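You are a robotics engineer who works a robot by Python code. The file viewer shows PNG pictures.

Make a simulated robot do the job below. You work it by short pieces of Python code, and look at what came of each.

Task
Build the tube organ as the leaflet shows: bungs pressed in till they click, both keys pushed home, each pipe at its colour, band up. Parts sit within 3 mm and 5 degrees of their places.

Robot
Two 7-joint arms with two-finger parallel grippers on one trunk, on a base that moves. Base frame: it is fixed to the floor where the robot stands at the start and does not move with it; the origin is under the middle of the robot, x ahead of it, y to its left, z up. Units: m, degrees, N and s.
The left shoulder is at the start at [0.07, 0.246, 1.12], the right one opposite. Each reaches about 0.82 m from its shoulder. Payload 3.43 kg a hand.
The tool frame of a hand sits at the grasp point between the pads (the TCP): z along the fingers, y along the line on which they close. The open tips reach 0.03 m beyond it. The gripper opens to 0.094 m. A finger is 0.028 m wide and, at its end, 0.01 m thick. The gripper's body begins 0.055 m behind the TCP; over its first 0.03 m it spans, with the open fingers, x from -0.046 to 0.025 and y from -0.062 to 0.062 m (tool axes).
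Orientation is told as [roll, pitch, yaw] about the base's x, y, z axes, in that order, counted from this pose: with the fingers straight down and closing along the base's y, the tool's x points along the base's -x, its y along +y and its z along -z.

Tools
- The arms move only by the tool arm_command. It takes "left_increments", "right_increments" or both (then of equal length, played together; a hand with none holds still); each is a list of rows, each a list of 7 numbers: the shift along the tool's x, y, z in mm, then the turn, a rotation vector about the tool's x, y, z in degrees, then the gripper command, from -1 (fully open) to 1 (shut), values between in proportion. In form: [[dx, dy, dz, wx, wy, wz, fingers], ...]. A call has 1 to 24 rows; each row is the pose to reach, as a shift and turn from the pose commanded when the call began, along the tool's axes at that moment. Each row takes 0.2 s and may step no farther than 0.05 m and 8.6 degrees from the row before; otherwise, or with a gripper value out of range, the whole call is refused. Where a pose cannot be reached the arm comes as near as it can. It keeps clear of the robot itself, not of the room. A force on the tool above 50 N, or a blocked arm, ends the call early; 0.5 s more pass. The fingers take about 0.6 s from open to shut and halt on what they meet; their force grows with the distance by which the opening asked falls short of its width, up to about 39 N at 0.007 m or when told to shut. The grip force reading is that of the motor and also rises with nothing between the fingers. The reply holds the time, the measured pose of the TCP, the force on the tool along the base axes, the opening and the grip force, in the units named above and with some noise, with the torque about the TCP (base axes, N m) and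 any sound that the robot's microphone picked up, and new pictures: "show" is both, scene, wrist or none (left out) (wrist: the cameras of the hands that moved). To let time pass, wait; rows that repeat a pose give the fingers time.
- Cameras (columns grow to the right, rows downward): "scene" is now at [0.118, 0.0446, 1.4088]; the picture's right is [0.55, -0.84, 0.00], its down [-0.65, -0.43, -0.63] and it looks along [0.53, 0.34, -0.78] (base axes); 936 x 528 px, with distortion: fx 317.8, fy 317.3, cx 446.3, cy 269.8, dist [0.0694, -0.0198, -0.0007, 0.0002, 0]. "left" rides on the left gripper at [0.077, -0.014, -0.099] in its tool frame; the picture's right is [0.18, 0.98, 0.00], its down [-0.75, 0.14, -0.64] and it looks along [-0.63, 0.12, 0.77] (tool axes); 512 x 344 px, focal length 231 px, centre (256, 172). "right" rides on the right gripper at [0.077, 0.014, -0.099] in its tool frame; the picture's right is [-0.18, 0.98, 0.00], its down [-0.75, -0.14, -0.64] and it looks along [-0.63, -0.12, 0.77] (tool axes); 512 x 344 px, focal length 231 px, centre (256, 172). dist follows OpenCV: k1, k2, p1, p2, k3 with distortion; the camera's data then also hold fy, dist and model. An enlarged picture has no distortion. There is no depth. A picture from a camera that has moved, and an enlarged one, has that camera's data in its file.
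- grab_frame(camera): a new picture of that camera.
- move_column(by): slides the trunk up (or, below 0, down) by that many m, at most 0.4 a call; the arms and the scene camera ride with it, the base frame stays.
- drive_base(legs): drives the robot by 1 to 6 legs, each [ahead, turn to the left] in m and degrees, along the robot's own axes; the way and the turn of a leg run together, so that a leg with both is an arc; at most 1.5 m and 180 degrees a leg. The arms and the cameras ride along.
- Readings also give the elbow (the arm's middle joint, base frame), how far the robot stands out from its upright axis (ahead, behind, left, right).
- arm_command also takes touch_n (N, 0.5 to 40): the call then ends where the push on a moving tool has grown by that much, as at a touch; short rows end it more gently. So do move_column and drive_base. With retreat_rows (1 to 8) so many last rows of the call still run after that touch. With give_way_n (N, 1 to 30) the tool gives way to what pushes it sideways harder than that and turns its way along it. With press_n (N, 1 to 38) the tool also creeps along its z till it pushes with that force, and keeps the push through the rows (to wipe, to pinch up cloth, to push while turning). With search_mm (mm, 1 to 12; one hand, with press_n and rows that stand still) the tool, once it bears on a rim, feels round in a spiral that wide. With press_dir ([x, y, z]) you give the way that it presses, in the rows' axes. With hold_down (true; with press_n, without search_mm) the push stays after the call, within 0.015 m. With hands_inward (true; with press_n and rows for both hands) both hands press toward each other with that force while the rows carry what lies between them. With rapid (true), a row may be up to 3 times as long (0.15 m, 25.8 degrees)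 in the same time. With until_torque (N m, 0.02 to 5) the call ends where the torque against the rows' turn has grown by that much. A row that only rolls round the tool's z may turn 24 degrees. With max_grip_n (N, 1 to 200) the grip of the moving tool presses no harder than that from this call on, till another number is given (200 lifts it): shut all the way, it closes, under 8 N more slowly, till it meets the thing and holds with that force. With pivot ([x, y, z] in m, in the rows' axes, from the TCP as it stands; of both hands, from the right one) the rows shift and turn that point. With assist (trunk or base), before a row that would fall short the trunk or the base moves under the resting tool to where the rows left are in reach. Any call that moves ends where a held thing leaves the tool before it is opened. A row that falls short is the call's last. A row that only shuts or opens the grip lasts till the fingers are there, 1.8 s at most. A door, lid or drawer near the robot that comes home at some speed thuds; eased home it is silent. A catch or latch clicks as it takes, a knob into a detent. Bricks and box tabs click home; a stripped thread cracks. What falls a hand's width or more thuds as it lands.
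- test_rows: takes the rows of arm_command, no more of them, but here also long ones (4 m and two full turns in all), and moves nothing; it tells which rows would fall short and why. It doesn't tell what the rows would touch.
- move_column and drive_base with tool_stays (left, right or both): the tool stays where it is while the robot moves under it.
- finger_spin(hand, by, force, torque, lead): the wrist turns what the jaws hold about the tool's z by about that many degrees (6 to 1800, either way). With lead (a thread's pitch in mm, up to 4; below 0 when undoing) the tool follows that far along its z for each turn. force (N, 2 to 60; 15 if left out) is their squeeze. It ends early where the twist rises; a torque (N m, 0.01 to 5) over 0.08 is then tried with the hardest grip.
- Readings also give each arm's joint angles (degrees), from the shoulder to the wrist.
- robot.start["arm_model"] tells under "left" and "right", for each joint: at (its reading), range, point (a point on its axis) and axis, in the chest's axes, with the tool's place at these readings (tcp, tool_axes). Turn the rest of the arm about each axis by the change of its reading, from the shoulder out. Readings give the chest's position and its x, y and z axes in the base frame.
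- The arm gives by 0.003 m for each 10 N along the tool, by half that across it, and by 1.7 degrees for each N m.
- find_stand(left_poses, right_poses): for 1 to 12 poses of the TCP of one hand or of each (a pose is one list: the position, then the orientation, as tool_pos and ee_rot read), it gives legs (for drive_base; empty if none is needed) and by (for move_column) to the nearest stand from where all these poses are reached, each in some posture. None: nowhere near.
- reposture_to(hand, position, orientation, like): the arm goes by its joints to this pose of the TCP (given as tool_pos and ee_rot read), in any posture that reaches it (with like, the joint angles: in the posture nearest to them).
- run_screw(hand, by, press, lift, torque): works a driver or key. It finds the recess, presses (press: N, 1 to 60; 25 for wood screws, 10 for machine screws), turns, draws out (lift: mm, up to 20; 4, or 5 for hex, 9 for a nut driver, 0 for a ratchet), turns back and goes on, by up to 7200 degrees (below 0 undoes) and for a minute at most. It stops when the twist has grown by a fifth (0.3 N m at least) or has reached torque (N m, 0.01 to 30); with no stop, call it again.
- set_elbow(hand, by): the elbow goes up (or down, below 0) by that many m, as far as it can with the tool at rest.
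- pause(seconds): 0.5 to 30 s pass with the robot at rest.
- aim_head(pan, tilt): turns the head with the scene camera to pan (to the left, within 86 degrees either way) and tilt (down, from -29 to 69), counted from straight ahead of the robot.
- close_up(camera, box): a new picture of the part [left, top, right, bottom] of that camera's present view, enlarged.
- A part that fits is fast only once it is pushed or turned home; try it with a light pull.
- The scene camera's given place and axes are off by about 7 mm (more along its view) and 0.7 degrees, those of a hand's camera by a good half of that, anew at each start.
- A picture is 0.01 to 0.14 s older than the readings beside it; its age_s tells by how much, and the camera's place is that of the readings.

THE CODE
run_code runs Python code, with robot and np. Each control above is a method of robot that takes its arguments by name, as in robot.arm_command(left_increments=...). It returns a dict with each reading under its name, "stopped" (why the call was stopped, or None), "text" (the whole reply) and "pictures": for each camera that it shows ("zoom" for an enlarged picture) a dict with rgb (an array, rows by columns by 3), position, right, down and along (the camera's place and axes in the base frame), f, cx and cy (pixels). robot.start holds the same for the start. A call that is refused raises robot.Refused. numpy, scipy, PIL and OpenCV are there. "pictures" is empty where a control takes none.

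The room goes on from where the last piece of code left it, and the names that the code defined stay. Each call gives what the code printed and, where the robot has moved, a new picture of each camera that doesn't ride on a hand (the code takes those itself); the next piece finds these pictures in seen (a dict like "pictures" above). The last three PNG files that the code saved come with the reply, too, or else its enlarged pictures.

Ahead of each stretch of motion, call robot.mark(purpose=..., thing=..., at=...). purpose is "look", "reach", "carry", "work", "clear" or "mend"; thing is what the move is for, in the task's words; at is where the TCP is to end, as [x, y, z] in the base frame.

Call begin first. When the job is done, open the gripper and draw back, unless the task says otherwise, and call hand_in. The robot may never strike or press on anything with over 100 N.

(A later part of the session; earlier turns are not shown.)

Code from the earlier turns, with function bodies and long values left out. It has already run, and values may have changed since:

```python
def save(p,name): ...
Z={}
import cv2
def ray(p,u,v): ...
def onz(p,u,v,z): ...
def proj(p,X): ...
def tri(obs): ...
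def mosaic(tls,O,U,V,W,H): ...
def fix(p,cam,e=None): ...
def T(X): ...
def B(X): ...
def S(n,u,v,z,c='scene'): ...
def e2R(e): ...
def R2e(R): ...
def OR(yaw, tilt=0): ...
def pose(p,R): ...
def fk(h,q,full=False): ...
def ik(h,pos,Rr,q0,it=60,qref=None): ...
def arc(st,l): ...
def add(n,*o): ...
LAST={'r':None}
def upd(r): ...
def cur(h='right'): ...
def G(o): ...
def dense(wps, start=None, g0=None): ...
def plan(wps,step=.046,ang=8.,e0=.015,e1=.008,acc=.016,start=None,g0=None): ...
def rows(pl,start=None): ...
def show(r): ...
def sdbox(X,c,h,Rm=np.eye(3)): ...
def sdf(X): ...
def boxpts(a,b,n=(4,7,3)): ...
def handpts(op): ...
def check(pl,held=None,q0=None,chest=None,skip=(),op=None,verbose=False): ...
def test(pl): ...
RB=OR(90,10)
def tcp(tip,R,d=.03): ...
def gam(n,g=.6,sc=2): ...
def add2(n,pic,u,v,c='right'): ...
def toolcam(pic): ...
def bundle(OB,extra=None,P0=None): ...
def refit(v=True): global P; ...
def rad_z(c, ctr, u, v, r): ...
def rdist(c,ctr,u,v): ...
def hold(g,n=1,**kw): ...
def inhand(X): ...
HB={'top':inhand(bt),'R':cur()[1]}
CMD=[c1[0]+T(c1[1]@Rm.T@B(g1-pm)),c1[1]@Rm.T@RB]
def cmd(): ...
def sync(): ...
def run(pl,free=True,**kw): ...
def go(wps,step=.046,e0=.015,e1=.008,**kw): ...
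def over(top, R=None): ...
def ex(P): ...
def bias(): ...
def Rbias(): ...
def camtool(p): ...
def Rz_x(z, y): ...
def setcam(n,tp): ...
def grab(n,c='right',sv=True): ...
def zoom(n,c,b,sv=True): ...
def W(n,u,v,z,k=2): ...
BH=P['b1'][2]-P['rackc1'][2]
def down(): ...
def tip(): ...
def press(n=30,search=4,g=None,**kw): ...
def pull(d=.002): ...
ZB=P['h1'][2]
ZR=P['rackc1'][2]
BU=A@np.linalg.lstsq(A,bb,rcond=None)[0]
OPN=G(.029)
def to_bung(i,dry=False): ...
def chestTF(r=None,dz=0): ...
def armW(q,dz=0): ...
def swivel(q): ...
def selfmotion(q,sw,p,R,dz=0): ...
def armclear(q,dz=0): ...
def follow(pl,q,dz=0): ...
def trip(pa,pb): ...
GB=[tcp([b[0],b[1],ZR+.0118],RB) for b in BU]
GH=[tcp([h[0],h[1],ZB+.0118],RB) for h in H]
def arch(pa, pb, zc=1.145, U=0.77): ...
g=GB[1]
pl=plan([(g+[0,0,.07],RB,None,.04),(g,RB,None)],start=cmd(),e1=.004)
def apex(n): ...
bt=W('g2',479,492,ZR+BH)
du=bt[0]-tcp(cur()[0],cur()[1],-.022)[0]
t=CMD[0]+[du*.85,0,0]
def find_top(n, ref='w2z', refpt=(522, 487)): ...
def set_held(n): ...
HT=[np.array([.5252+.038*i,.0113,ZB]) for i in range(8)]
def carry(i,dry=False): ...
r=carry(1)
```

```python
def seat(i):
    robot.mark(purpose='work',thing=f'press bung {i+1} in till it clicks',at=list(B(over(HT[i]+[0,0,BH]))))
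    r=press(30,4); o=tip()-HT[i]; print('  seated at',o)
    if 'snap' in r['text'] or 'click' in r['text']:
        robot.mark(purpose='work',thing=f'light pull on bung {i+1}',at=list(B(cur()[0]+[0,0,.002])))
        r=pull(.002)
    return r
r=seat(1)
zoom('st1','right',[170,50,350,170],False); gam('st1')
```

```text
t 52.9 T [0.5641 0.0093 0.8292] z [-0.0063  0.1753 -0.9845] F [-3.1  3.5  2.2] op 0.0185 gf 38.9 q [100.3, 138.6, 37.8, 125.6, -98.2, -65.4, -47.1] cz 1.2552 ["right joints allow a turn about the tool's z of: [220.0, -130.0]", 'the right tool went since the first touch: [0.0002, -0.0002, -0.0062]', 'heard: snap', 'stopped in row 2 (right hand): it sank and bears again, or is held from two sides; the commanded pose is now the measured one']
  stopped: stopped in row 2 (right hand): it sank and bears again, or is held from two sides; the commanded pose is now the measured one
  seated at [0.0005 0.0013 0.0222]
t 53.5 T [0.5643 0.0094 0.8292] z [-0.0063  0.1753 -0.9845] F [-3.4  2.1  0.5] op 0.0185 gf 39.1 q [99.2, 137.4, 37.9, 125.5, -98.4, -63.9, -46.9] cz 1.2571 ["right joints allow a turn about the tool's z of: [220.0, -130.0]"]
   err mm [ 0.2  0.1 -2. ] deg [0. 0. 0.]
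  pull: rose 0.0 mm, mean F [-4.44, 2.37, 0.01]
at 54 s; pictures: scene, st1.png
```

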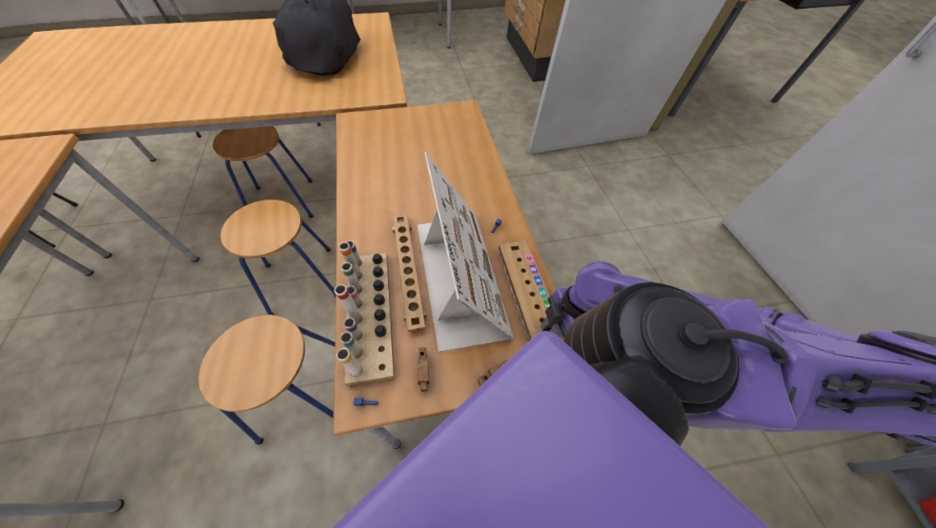

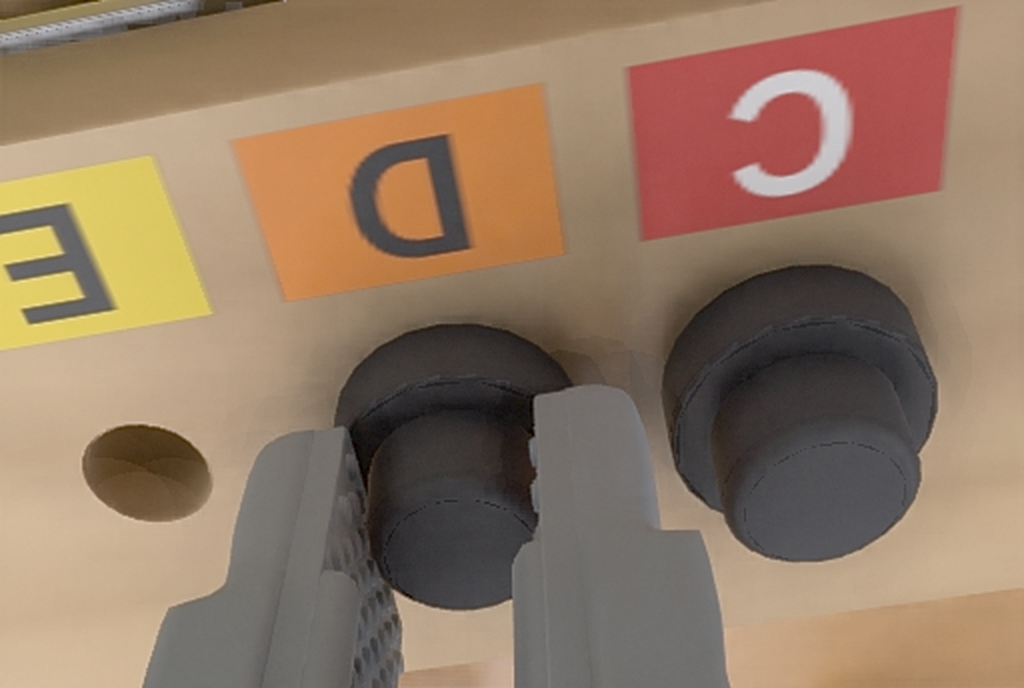

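```python
print(W('st1',461,553,ZB+BH),W('st1',826,498,ZB+BH),W('st1',148,473,ZB))
r=pull(.0015)
q0=np.array(r['right_joint angles']); p0=cur()[0]
for i in(2,):
  for sw0 in (None,):
    pl=trip(p0,GB[i]); a=follow(pl,q0)
    for (p,R,g_),q in zip(pl,a): print(p,q.round(),round(swivel(q)),round(armclear(q),3),armW(q)[3][2].round(3))
```

```text
[0.564  0.0141 0.8078] [0.5252 0.0139 0.8078] [0.6019 0.0135 0.7868]
t 54.3 T [0.5642 0.0092 0.8293] z [-0.006   0.1753 -0.9845] F [-2.9  2.6 -5.2] op 0.0185 gf 39.0 q [98.0, 136.5, 38.4, 125.7, -98.1, -62.9, -46.7] cz 1.256 ["right joints allow a turn about the tool's z of: [220.0, -130.0]"]
   err mm [ 0.2 -0.1 -3.4] deg [-0.  -0.  -0.1]
  pull: rose 0.1 mm, mean F [-3.88, 2.35, -5.35]
[0.5643 0.0092 0.851 ] [ 95. 138.  43. 129. -96. -65. -45.] 78 0.178 1.217
[0.5855 0.0116 0.877 ] [ 94. 136.  49. 130. -90. -70. -43.] 80 0.188 1.222
[0.6267 0.0162 0.8919] [ 97. 130.  53. 126. -84. -73. -40.] 82 0.192 1.219
[0.6663 0.024  0.9092] [ 99. 123.  56. 122. -79. -76. -38.] 84 0.193 1.219
[0.698  0.0418 0.9337] [100. 117.  59. 120. -74. -80. -33.] 85 0.19 1.222
[0.718  0.0679 0.9627] [101. 112.  63. 120. -69. -85. -27.] 87 0.181 1.227
[0.729  0.0979 0.9929] [102. 107.  67. 120. -65. -89. -20.] 89 0.173 1.232
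[0.7391 0.1282 1.0232] [103. 102.  70. 120. -61. -93. -14.] 90 0.173 1.239
[0.7493 0.1585 1.0535] [105.  96.  73. 119. -57. -97.  -8.] 91 0.18 1.247
[0.7595 0.1888 1.0838] [ 106.   90.   76.  116.  -52. -101.   -2.] 91 0.195 1.258
[0.7677 0.2221 1.1111] [ 108.   83.   78.  113.  -48. -103.    3.] 91 0.211 1.27
[0.7666 0.2641 1.1218] [ 109.   75.   78.  111.  -48. -102.    7.] 89 0.216 1.282
[0.7549 0.3044 1.11  ] [107.  69.  77. 111. -50. -98.  11.] 87 0.203 1.287
[0.7391 0.3393 1.0882] [104.  64.  77. 111. -54. -93.  14.] 84 0.185 1.288
[0.7223 0.3701 1.0617] [102.  59.  76. 111. -59. -88.  17.] 83 0.164 1.284
[0.7045 0.392  1.0281] [ 98.  55.  74. 111. -65. -83.  20.] 81 0.14 1.275
[0.6869 0.4032 0.9895] [ 94.  52.  72. 112. -71. -77.  22.] 81 0.11 1.261
[0.6702 0.4066 0.9489] [ 90.  50.  70. 112. -78. -73.  24.] 80 0.079 1.245
[0.6539 0.4095 0.9081] [ 85.  47.  68. 111. -85. -68.  26.] 80 0.048 1.227
[0.644  0.4112 0.8671] [ 81.  44.  67. 108. -92. -64.  27.] 80 0.02 1.208
[0.6431 0.4113 0.8375] [ 77.  42.  66. 104. -95. -60.  26.] 79 -0.001 1.193
[0.6431 0.4113 0.8225] [ 75.  41.  66. 102. -96. -59.  26.] 79 -0.011 1.185
at 54 s; pictures: scene
```

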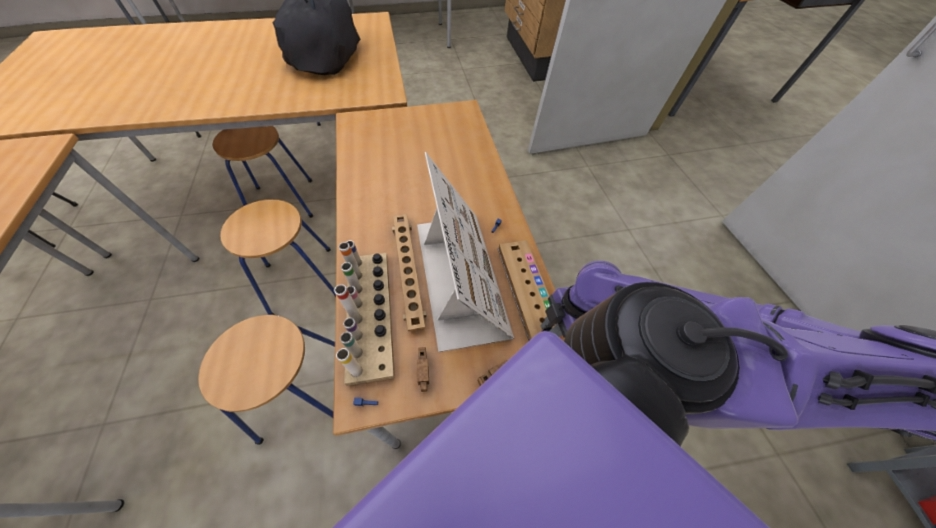

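```python
def elbow_for(pl,need=.028):
    q0=np.array(LAST['r']['right_joint angles']); sw0=swivel(q0)
    if min(armclear(q) for q in follow(pl,q0))>need-.006: return None
    q=q0
    for sw in np.arange(sw0-4,-10,-4):
        q=selfmotion(q,sw,*cur())
        if min(armclear(x) for x in follow(pl,q))>need: break
    by=float(armW(q)[3][2]-armW(q0)[3][2]); print('  elbow up',round(by,3),'to swivel',round(sw))
    r=upd(robot.set_elbow(hand='right',by=by)); show(r); return r
def blob_u(n):
    # centre of the stub's top between the open fingers, from the flange's dark outline
    im=cv2.GaussianBlur(Z[n]['rgb'].astype(float).mean(2),(0,0),1.0); pts=[]
    bg=np.median(im[25:45,200:320]); m=(im<bg*.45).astype(np.uint8); m[128:]=0
    nl,lab,st,ce=cv2.connectedComponentsWithStats(m); k=lab[110,250]; ys,xs=np.nonzero(lab==k); top=ys.min()
    row=np.nonzero(lab[top+22]==k)[0]; return (row.min()+row.max()+1)/2,top
def to_bung(i):
    g=GB[i]; p0,Rc=cmd(); p0[2]=cur()[0][2]; hz=.105
    A_=arch(p0,g); w=[(p0+[0,0,.04],Rc,None,.02)]+[(x,RB,None,.08) for x in A_]+[(g+[0,0,hz],RB,None)]
    pl=[(p0,Rc,OPN)]*2+plan(w,start=(p0,Rc),e0=.012,e1=.012,g0=OPN); check(pl); tx=test(pl); assert 'every row' in tx,tx
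    assert min(armclear(q) for q in follow(pl,LAST['r']['right_joint angles']))>.03
    robot.mark(purpose='reach',thing=f'bung {i+1}',at=list(B(g)))
    r=run(pl); assert not r['stopped']
    elbow_for(plan([(g,RB,None)],start=cur()))
    r=run(plan([(g-bias()*.4,RB,None)],start=cmd(),e1=.004)); assert not r['stopped']
    print('  off',cur()[0]-g,'sw',swivel(r['right_joint angles']),'clear',armclear(np.array(r['right_joint angles'])))
    zoom(f'g{i}a','right',[190,90,310,170],False); gam(f'g{i}a'); print(blob_u(f'g{i}a'))
print(blob_u('g2'),blob_u('g2b'),blob_u('w2z'))
to_bung(2)
```

```text
(np.float64(240.5), np.int64(72)) (np.float64(257.0), np.int64(69)) (np.float64(261.5), np.int64(72))
21 rows; close: {'red': (0.032, 19)} d 0.318 0.406 ikerr 0.0 qend [ 87.  48.  69. 114. -84. -70.  29.] maxdq 7.0
t 58.9 T [0.6439 0.4128 0.9224] z [ 0.0022  0.1719 -0.9851] F [-0.8 -0.4  0. ] op 0.0286 gf 0.0 q [84.8, 47.8, 70.5, 113.2, -85.3, -71.0, 29.2] cz 1.2591 ["right joints allow a turn about the tool's z of: [140.0, -200.0]"]
   err mm [ 0.8  1.4 -5.1] deg [-0.1 -0.1 -0.2]
  elbow up 0.123 to swivel 46
t 60.2 T [0.6433 0.412  0.922 ] z [ 0.0042  0.1736 -0.9848] F [-0.9  0.7 -0.4] op 0.0286 gf 0.2 q [115.8, 29.0, 34.5, 113.4, -74.8, -39.4, 22.6] cz 1.2569 
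t 61.9 T [0.6436 0.4106 0.8207] z [ 0.0039  0.1736 -0.9848] F [0.  0.2 0.6] op 0.0286 gf 0.1 q [100.6, 21.8, 31.4, 101.7, -88.4, -29.3, 27.6] cz 1.2586 ["right joints allow a turn about the tool's z of: [290.0, -200.0]"]
   err mm [ 0.6 -0.5 -3.9] deg [-0.  -0.2 -0.2]
  off [ 0.0005 -0.0008 -0.0018] sw 43.694645843626446 clear 0.03075518824958154
(np.float64(261.5), np.int64(92))
at 62 s; pictures: scene, g2a.png
```

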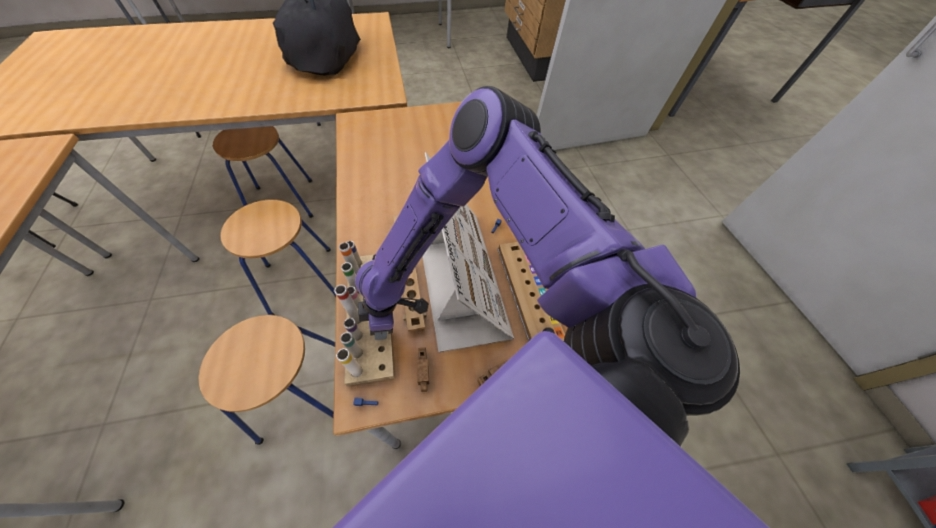

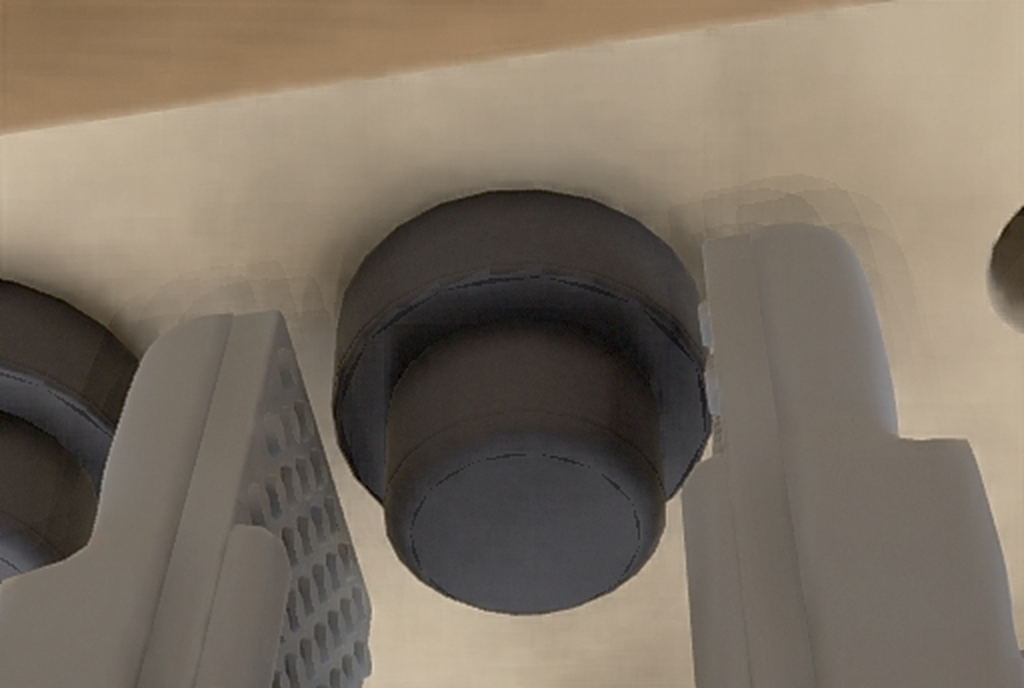

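```python
def close_bung(i):
    n=f'g{i}a'; x,top=blob_u(n); du=(260.5-x)*0.000155; dz=np.clip(GB[i][2]+.0003-cur()[0][2],-.003,.003); dv=np.clip((top-72)*.00017-dz*.7,-.004,.004)
    d=np.array([du,dv*.7,dz]); d[np.abs(d)<.0008]=0; print('  trim',d)
    t=CMD[0]+d
    r=run(([(t,CMD[1],OPN)] if d.any() else [])+[(t,CMD[1],1.0)]*3); assert .017<r['right_opening']<.0205
    zoom(f'g{i}b','right',[190,90,310,170],False); gam(f'g{i}b'); set_held(f'g{i}b')
close_bung(2)
CMD[0]=CMD[0]+bias()*.6
r=carry(2)
```

```text
trim [0.     0.0014 0.0021]
t 63.0 T [0.6443 0.4125 0.823 ] z [ 0.0022  0.1736 -0.9848] F [-0.8 -0.6  0.9] op 0.0189 gf 39.1 q [100.9, 21.8, 31.5, 101.7, -87.6, -29.5, 27.0] cz 1.2586 ["right joints allow a turn about the tool's z of: [290.0, -200.0]"]
   err mm [ 1.2  0.  -3.7] deg [-0.  -0.1 -0.2]
  held [0.6446 0.4181 0.8021] [-0.0019 -0.0002  0.0215] 10.272727272727266
21 rows; close: {'leaf': (0.032, 10), 'strut': (0.031, 0), 'table': (0.025, 0), 'red': (0.011, 0), 'yellow': (0.025, 0), 'teal': (0.026, 0), 'purple': (0.029, 0)} d 0.34 0.433 ikerr 0.0002 qend [116. 147.  40. 123. -94. -86. -46.] maxdq 17.0
every row is in reach
t 67.8 T [0.6005 0.006  0.8488] z [ 0.0054  0.1719 -0.9851] F [-0.4  0.5  0. ] op 0.0186 gf 38.8 q [106.4, 138.4, 41.3, 124.1, -92.9, -74.7, -44.9] cz 1.2568 ["right joints allow a turn about the tool's z of: [210.0, -120.0]"]
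   err mm [-0.4  0.3  0.1] deg [-0.1 -0.3 -0.1]
  off [-0.0003  0.0003  0.0411] sw 88.45134203595882
  next hole px [170.1235 383.0849]
  hole px [454.0379 335.885 ]
at 68 s; pictures: scene, g2b.png, hv2.png
```

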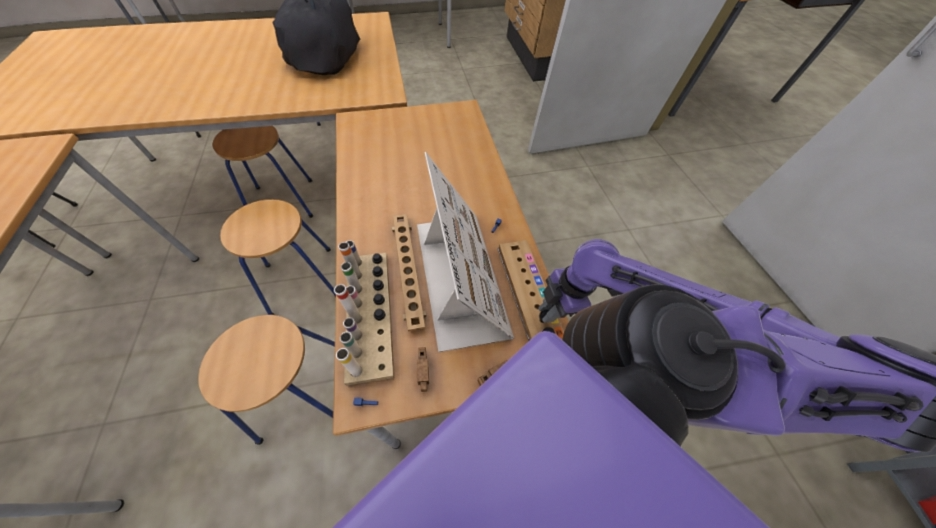

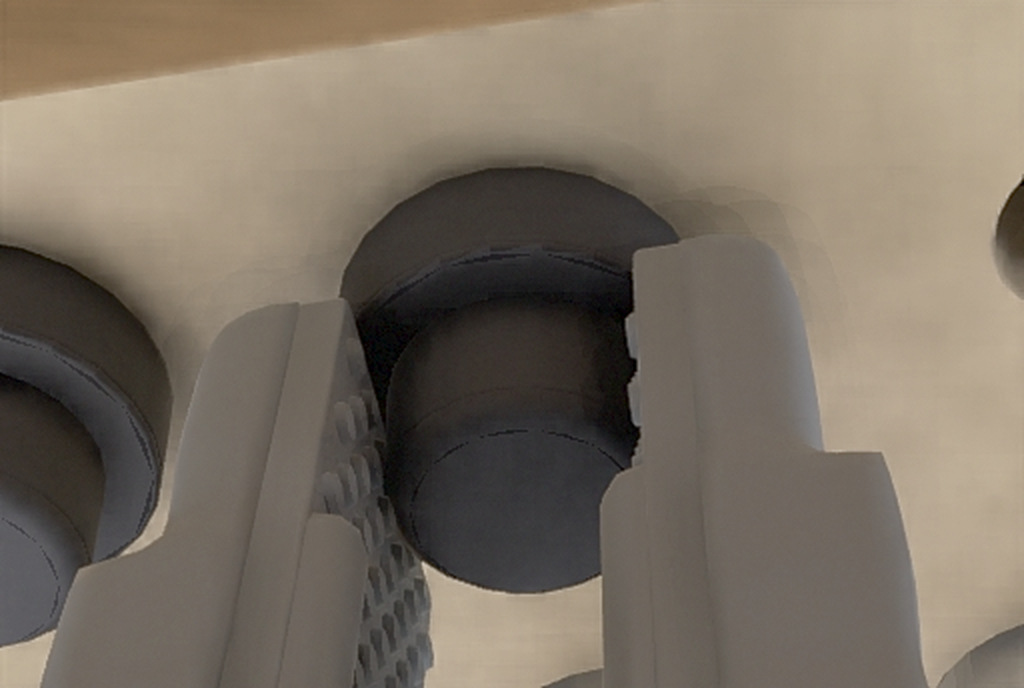

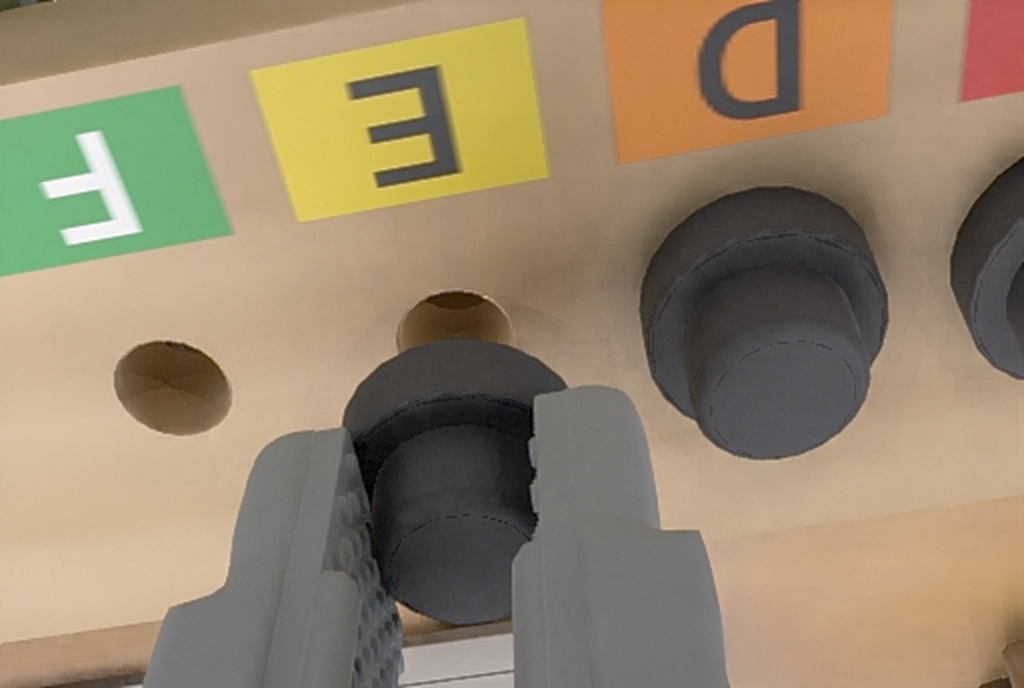

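```python
def set_held(n):
    dy=find_top(n); bt=W(n,520,487+2*dy*1.05,ZR+BH); HB['top']=inhand(bt); HB['R']=cur()[1]; print('  held',bt,HB['top'],dy)
def seat(i):
    robot.mark(purpose='work',thing=f'press bung {i+1} in till it clicks',at=list(B(over(HT[i]+[0,0,BH]))))
    r=press(30,4); o=tip()-HT[i]; print('  seated at',o); assert 'snap' in r['text'] or 'click' in r['text']
    robot.mark(purpose='work',thing=f'light pull on bung {i+1}',at=list(B(cur()[0]+[0,0,.002])))
    z0=cur()[0][2]; r=pull(.003); assert cur()[0][2]-z0<.001
    CMD[0][2]=cur()[0][2]-r['right_mean force'][2]*.0003
    return r
r=seat(2)
to_bung(3)
```

```text
t 73.3 T [0.6007 0.0069 0.8279] z [-0.0033  0.1736 -0.9848] F [-3.9  3.3  3.4] op 0.0188 gf 39.1 q [108.0, 135.9, 37.4, 120.6, -94.3, -71.2, -45.9] cz 1.2564 ["right joints allow a turn about the tool's z of: [220.0, -120.0]", 'the right tool went since the first touch: [0.001, 0.0, -0.0061]', 'heard: snap', 'stopped in row 2 (right hand): it sank and bears again, or is held from two sides; the commanded pose is now the measured one']
  stopped: stopped in row 2 (right hand): it sank and bears again, or is held from two sides; the commanded pose is now the measured one
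  seated at [-0.0003  0.0012  0.0202]
t 73.9 T [0.6007 0.0069 0.828 ] z [-0.0016  0.1736 -0.9848] F [-2.7  2.7 -2.7] op 0.0188 gf 38.8 q [107.3, 135.1, 37.2, 120.4, -94.4, -70.0, -46.0] cz 1.2574 ["right joints allow a turn about the tool's z of: [220.0, -120.0]"]
   err mm [ 0.   0.  -2.9] deg [-0.  -0.1 -0. ]
  pull: rose 0.1 mm, mean F [-3.32, 2.33, -2.46]
21 rows; close: {'red': (0.032, 20)} d 0.342 0.422 ikerr 0.0 qend [ 94.  46.  62. 107. -78. -64.  19.] maxdq 8.0
t 79.3 T [0.6879 0.4089 0.929 ] z [ 0.0051  0.1719 -0.9851] F [-0.3  0.3  0.4] op 0.029 gf 0.1 q [92.8, 46.9, 63.8, 107.1, -78.1, -66.2, 19.7] cz 1.2548 ["right joints allow a turn about the tool's z of: [260.0, -190.0]"]
   err mm [ 1.  -1.2  1.5] deg [-0.1 -0.3  0. ]
  elbow up 0.101 to swivel 43
t 80.8 T [0.6897 0.4073 0.929 ] z [ 0.0051  0.1737 -0.9848] F [ 0.5 -0.2 -0.4] op 0.029 gf 0.2 q [117.0, 29.0, 32.0, 106.9, -63.8, -38.7, 8.7] cz 1.2569 
t 82.3 T [0.6876 0.4089 0.8214] z [ 0.0051  0.1719 -0.9851] F [ 0.1 -0.3  0.5] op 0.029 gf 0.1 q [101.0, 21.2, 29.3, 94.7, -73.1, -27.3, 10.0] cz 1.2585 ["right joints allow a turn about the tool's z of: [280.0, -180.0]"]
   err mm [ 1.8 -2.2 -0.4] deg [-0.1 -0.3  0. ]
  off [ 0.0007 -0.0011 -0.0011] sw 39.65859393761109 clear 0.031200409223737458
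(np.float64(254.0), np.int64(87))
at 82 s; pictures: scene, g3a.png
```

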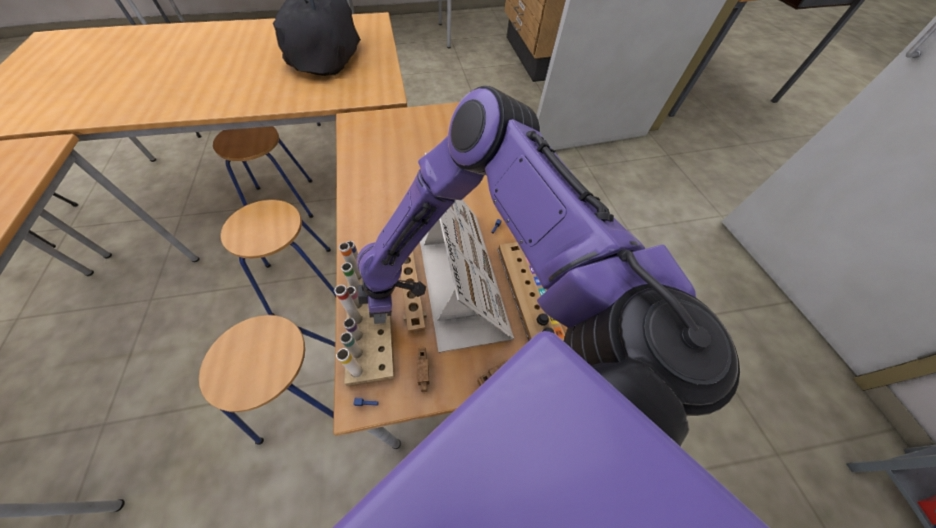

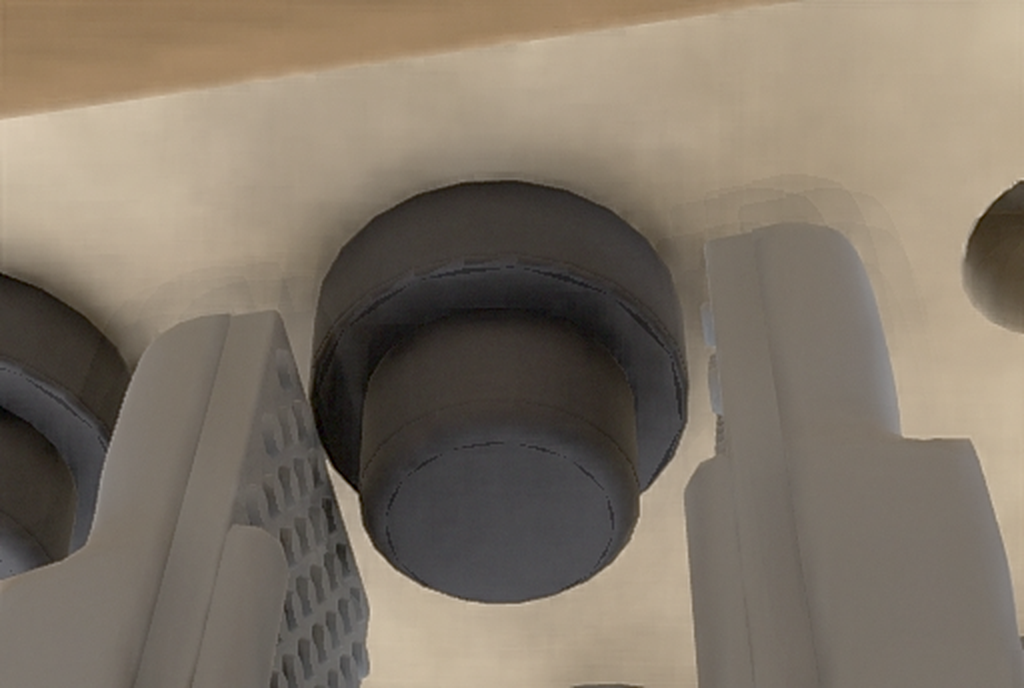

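```python
def hole_px(n,guess):
    im=cv2.GaussianBlur(Z[n]['rgb'].astype(float).mean(2),(0,0),1.0); x,y=map(int,guess); x0,y0=max(0,x-48),max(0,y-42); sub=im[y0:y+42,x0:x+48]
    bg=np.median(np.r_[sub[0],sub[-1],sub[:,0],sub[:,-1]]); m=(sub<bg*.78).astype(np.uint8)
    nl,lab,st,ce=cv2.connectedComponentsWithStats(m); k=lab[y-y0,x-x0]; cs=cv2.findContours((lab==k).astype(np.uint8),cv2.RETR_EXTERNAL,cv2.CHAIN_APPROX_NONE)[0][0]
    (cx,cy),ax,_=cv2.fitEllipse(cv2.convexHull(cs)); return cx+x0+.5,cy+y0+.5,ax
def aim(i):
    n=f'hv{i}'; u,v,ax=hole_px(n,proj(fix(Z[n],'right'),B(HT[i+1]))); hs=W(n,u,v,ZB,1)-[.038,0,0]; o=(tip()-hs)[:2]; print('  hole seen',hs,'axes',np.round(ax),'bung off',o); return o
print(hole_px('hv2',(85,191)),hole_px('hv1',(85,180)))
close_bung(3); r=carry(3); o=aim(3)
```

```text
(86.39851379394531, 193.71974563598633, (46.339508056640625, 60.26280212402344)) (87.79183578491211, 185.89728546142578, (47.64326477050781, 61.93114471435547))
  trim [0.001  0.0011 0.0014]
t 83.3 T [0.6883 0.4102 0.8235] z [ 0.0051  0.1719 -0.9851] F [-0.8  0.1 -0.4] op 0.0186 gf 39.0 q [100.9, 21.4, 29.6, 94.4, -72.5, -27.7, 9.3] cz 1.2585 ["right joints allow a turn about the tool's z of: [270.0, -180.0]"]
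   err mm [ 1.4 -2.2  0.3] deg [-0.1 -0.3  0. ]
  held [0.6886 0.416  0.8021] [-0.0021 -0.0002  0.022 ] 5.9090909090909065
20 rows; close: {'leaf': (0.029, 9), 'strut': (0.031, 0), 'table': (0.024, 0), 'red': (0.011, 0), 'green': (0.024, 0), 'teal': (0.031, 0), 'pink': (0.033, 1)} d 0.365 0.461 ikerr 0.0002 qend [128. 147.  39. 118. -92. -96. -45.] maxdq 20.0
every row is in reach
t 87.9 T [0.6428 0.0048 0.8497] z [ 0.0051  0.1737 -0.9848] F [-0.5  0.1 -0.6] op 0.0187 gf 39.2 q [115.2, 134.8, 39.6, 117.8, -89.5, -80.1, -44.1] cz 1.2565 ["right joints allow a turn about the tool's z of: [210.0, -120.0]"]
   err mm [ 4.  -0.6  0.5] deg [ 0.  -0.3  0. ]
  off [ 0.004  -0.0006  0.0415] sw 93.9997038084397
  next hole px [204.6949 380.1097]
  hole px [488.1732 333.5037]
  hole seen [0.64   0.0118 0.7868] axes [46. 59.] bung off [ 0.0032 -0.0011]
at 88 s; pictures: scene, g3b.png, hv3.png
```

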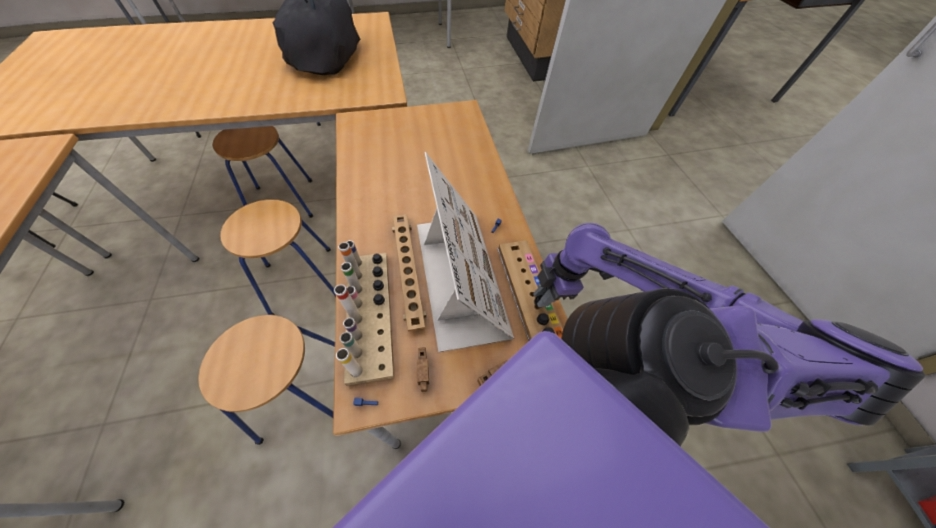

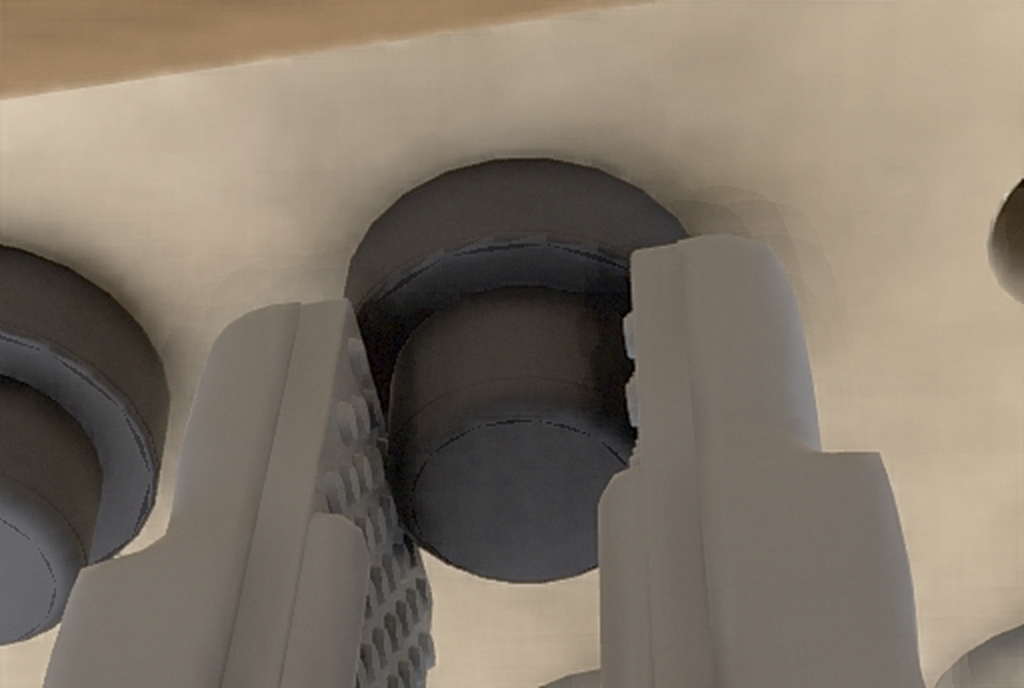

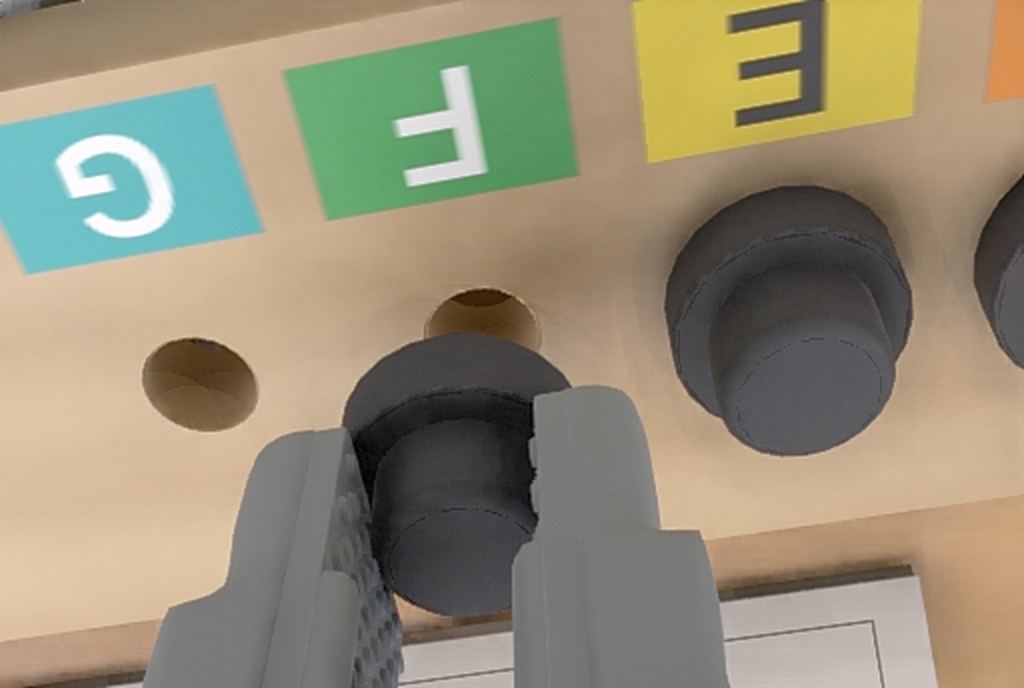

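```python
def trim(o):
    if np.linalg.norm(o)>.0018:
        run([(CMD[0]+[-o[0]*.85,-o[1]*.85,-.003],CMD[1],1.0)]*2); print('  trimmed')
trim(o); r=seat(3)
SW={'max':18}
def elbow_for(pl,need=.028):
    q0=np.array(LAST['r']['right_joint angles']); sw0=swivel(q0)
    if min(armclear(q) for q in follow(pl,q0))>need-.006: return None
    q=q0
    for sw in np.arange(sw0-4,-10,-4):
        q=selfmotion(q,sw,*cur())
        if sw<=SW['max'] and min(armclear(x) for x in follow(pl,q))>need: break
    by=float(armW(q)[3][2]-armW(q0)[3][2]); print('  elbow up',round(by,3),'to swivel',round(sw))
    r=upd(robot.set_elbow(hand='right',by=by)); show(r); return r
to_bung(4)
q=np.array(LAST['r']['right_joint angles'])
for i in range(4,8):
    a=follow(trip(GB[i],GH[i]),q); print(i,'rack',round(swivel(q)),round(armclear(q),3),q.round(),'board',round(swivel(a[-1])),a[-1].round(),'maxq1',a[:,0].max().round(),len(a))
    if i<7: q=follow(trip(GH[i],GB[i+1]),a[-1])[-1]
```

```text
t 88.5 T [0.6395 0.0049 0.8485] z [ 0.0051  0.1719 -0.9851] F [ 1.2  0.4 -0.5] op 0.0185 gf 39.5 q [113.9, 134.0, 39.1, 117.9, -90.1, -77.9, -44.3] cz 1.2585 ["right joints allow a turn about the tool's z of: [210.0, -120.0]"]
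   err mm [ 3.3 -1.5  2.3] deg [-0.1 -0.3  0. ]
  trimmed
t 94.0 T [0.6397 0.0062 0.8292] z [ 0.0027  0.1805 -0.9836] F [-2.5  2.1  4. ] op 0.0185 gf 39.2 q [115.3, 132.2, 35.4, 114.7, -91.1, -74.0, -46.3] cz 1.2588 ["right joints allow a turn about the tool's z of: [220.0, -120.0]", 'the right tool went since the first touch: [0.0004, 0.0004, -0.0061]', 'heard: snap', 'stopped in row 2 (right hand): it sank and bears again, or is held from two sides; the commanded pose is now the measured one']
  stopped: stopped in row 2 (right hand): it sank and bears again, or is held from two sides; the commanded pose is now the measured one
  seated at [0.0008 0.0009 0.0211]
t 94.6 T [0.6398 0.0063 0.8293] z [ 0.001   0.1788 -0.9839] F [-3.8  1.5 -4.5] op 0.0185 gf 38.9 q [115.1, 132.1, 35.4, 114.8, -91.3, -74.0, -46.0] cz 1.257 ["right joints allow a turn about the tool's z of: [210.0, -120.0]"]
   err mm [ 0.1  0.1 -2.9] deg [-0.1  0.1  0. ]
  pull: rose 0.1 mm, mean F [-4.49, 1.06, -3.07]
20 rows; close: {'leaf': (0.034, 19)} d 0.368 0.456 ikerr 0.0 qend [ 97.  43.  58.  98. -70. -61.   9.] maxdq 8.0
t 99.8 T [0.7354 0.4056 0.9295] z [ 0.0045  0.1702 -0.9854] F [-0.3 -0.   0.3] op 0.0295 gf 0.0 q [97.5, 44.0, 57.9, 98.1, -69.9, -62.0, 8.3] cz 1.2548 ["right joints allow a turn about the tool's z of: [260.0, -180.0]"]
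   err mm [ 4.6 -3.2  2. ] deg [-0.2 -0.3  0.2]
  elbow up 0.121 to swivel 17
t 101.5 T [0.7348 0.4064 0.9283] z [ 0.0065  0.1719 -0.9851] F [ 0.2  0.8 -0.7] op 0.0295 gf 0.1 q [121.8, 14.4, 16.7, 97.8, -25.8, -28.1, -26.6] cz 1.2611 
t 103.1 T [0.7284 0.4119 0.821 ] z [ 0.0025  0.1754 -0.9845] F [0.7 0.8 1.8] op 0.0295 gf 0.2 q [103.8, 10.0, 16.5, 85.8, -28.6, -19.6, -28.9] cz 1.2599 ["right joints allow a turn about the tool's z of: [270.0, -170.0]"]
   err mm [-2.6  3.4 -1.9] deg [ 0.1 -0.1 -0.3]
  off [-0.0023  0.003  -0.0015] sw 21.417457934268807 clear 0.04457643314205258
(np.float64(234.0), np.int64(76))
4 rack 21 0.045 [104.  10.  16.  86. -29. -20. -29.] board 28 [158.  70. -43. 108. -55. -20. -68.] maxq1 170.0 20
5 rack 24 0.036 [100.  14.  19.  75. -22. -28. -37.] board 37 [160.  76. -38. 101. -55. -30. -65.] maxq1 169.0 19
6 rack 28 0.029 [ 94.  16.  24.  63. -20. -38. -40.] board 48 [159.  83. -29.  93. -57. -42. -62.] maxq1 168.0 19
7 rack 32 0.022 [ 86.  16.  30.  46. -17. -49. -43.] board 72 [157. 100.  -9.  84. -68. -62. -55.] maxq1 160.0 19
at 103 s; pictures: scene, g4a.png
```

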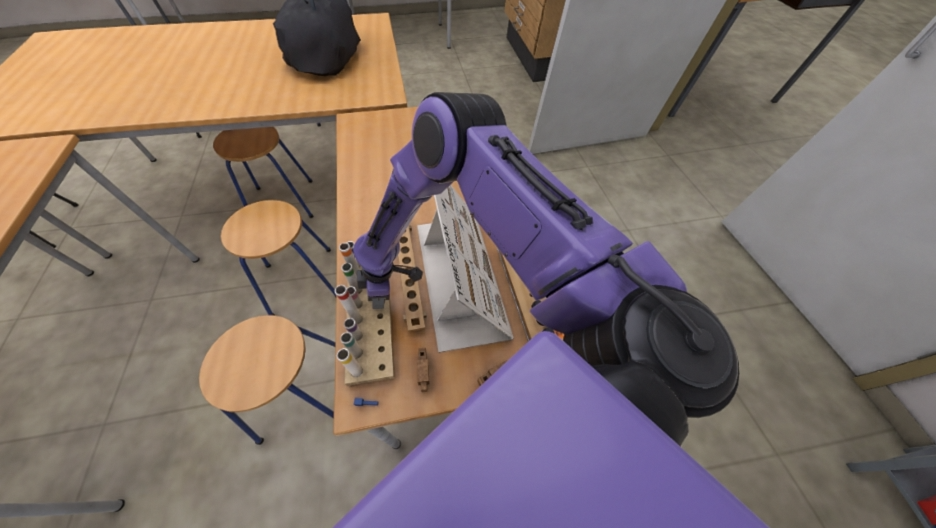

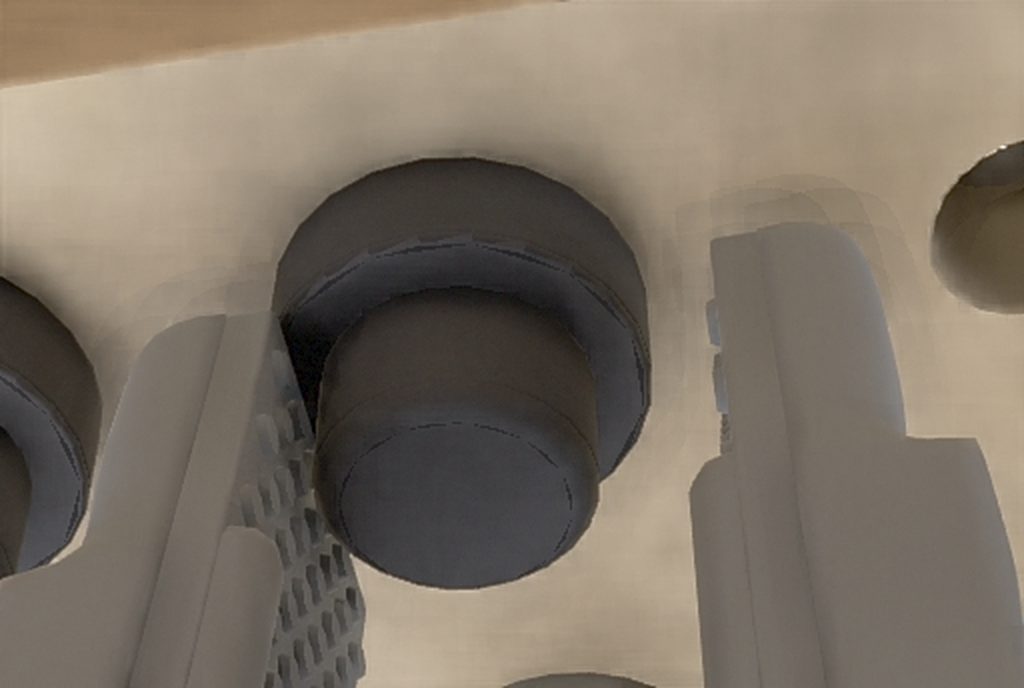

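```python
close_bung(4); r=carry(4); o=aim(4)
```

```text
trim [0.0041 0.     0.0018]
t 104.2 T [0.7304 0.4106 0.8229] z [ 0.0025  0.1736 -0.9848] F [ 0.7 -0.1 -0.1] op 0.0188 gf 38.8 q [103.9, 10.6, 16.8, 85.4, -28.4, -20.3, -29.2] cz 1.2599 ["right joints allow a turn about the tool's z of: [270.0, -170.0]"]
   err mm [-4.7  2.1 -1.8] deg [-0.  -0.1 -0.3]
  held [0.7304 0.4151 0.8021] [-0.0008  0.      0.0212] 1.818181818181813
20 rows; close: {'leaf': (0.029, 9), 'table': (0.025, 0), 'red': (0.015, 0), 'orange': (0.021, 0), 'green': (0.016, 0), 'pink': (0.03, 0)} d 0.387 0.494 ikerr 0.0002 qend [163.  67. -48. 111. -52. -21. -69.] maxdq 7.0
every row is in reach
t 108.8 T [0.6711 0.0101 0.8451] z [ 0.0025  0.1754 -0.9845] F [-0.8  0.7 -0.3] op 0.0188 gf 38.6 q [151.3, 61.4, -41.1, 112.4, -34.3, -13.7, -85.8] cz 1.2579 ["right joints allow a turn about the tool's z of: [340.0, -110.0]"]
   err mm [-6.1  3.3 -3.5] deg [ 0.1 -0.1 -0.3]
  off [-0.0061  0.0034  0.0375] sw 18.697903757593053
  next hole px [112.3816 382.1728]
  hole px [403.1216 332.1567]
  hole seen [0.6766 0.0114 0.7868] axes [47. 63.] bung off [-0.0055  0.0032]
at 109 s; pictures: scene, g4b.png, hv4.png
```

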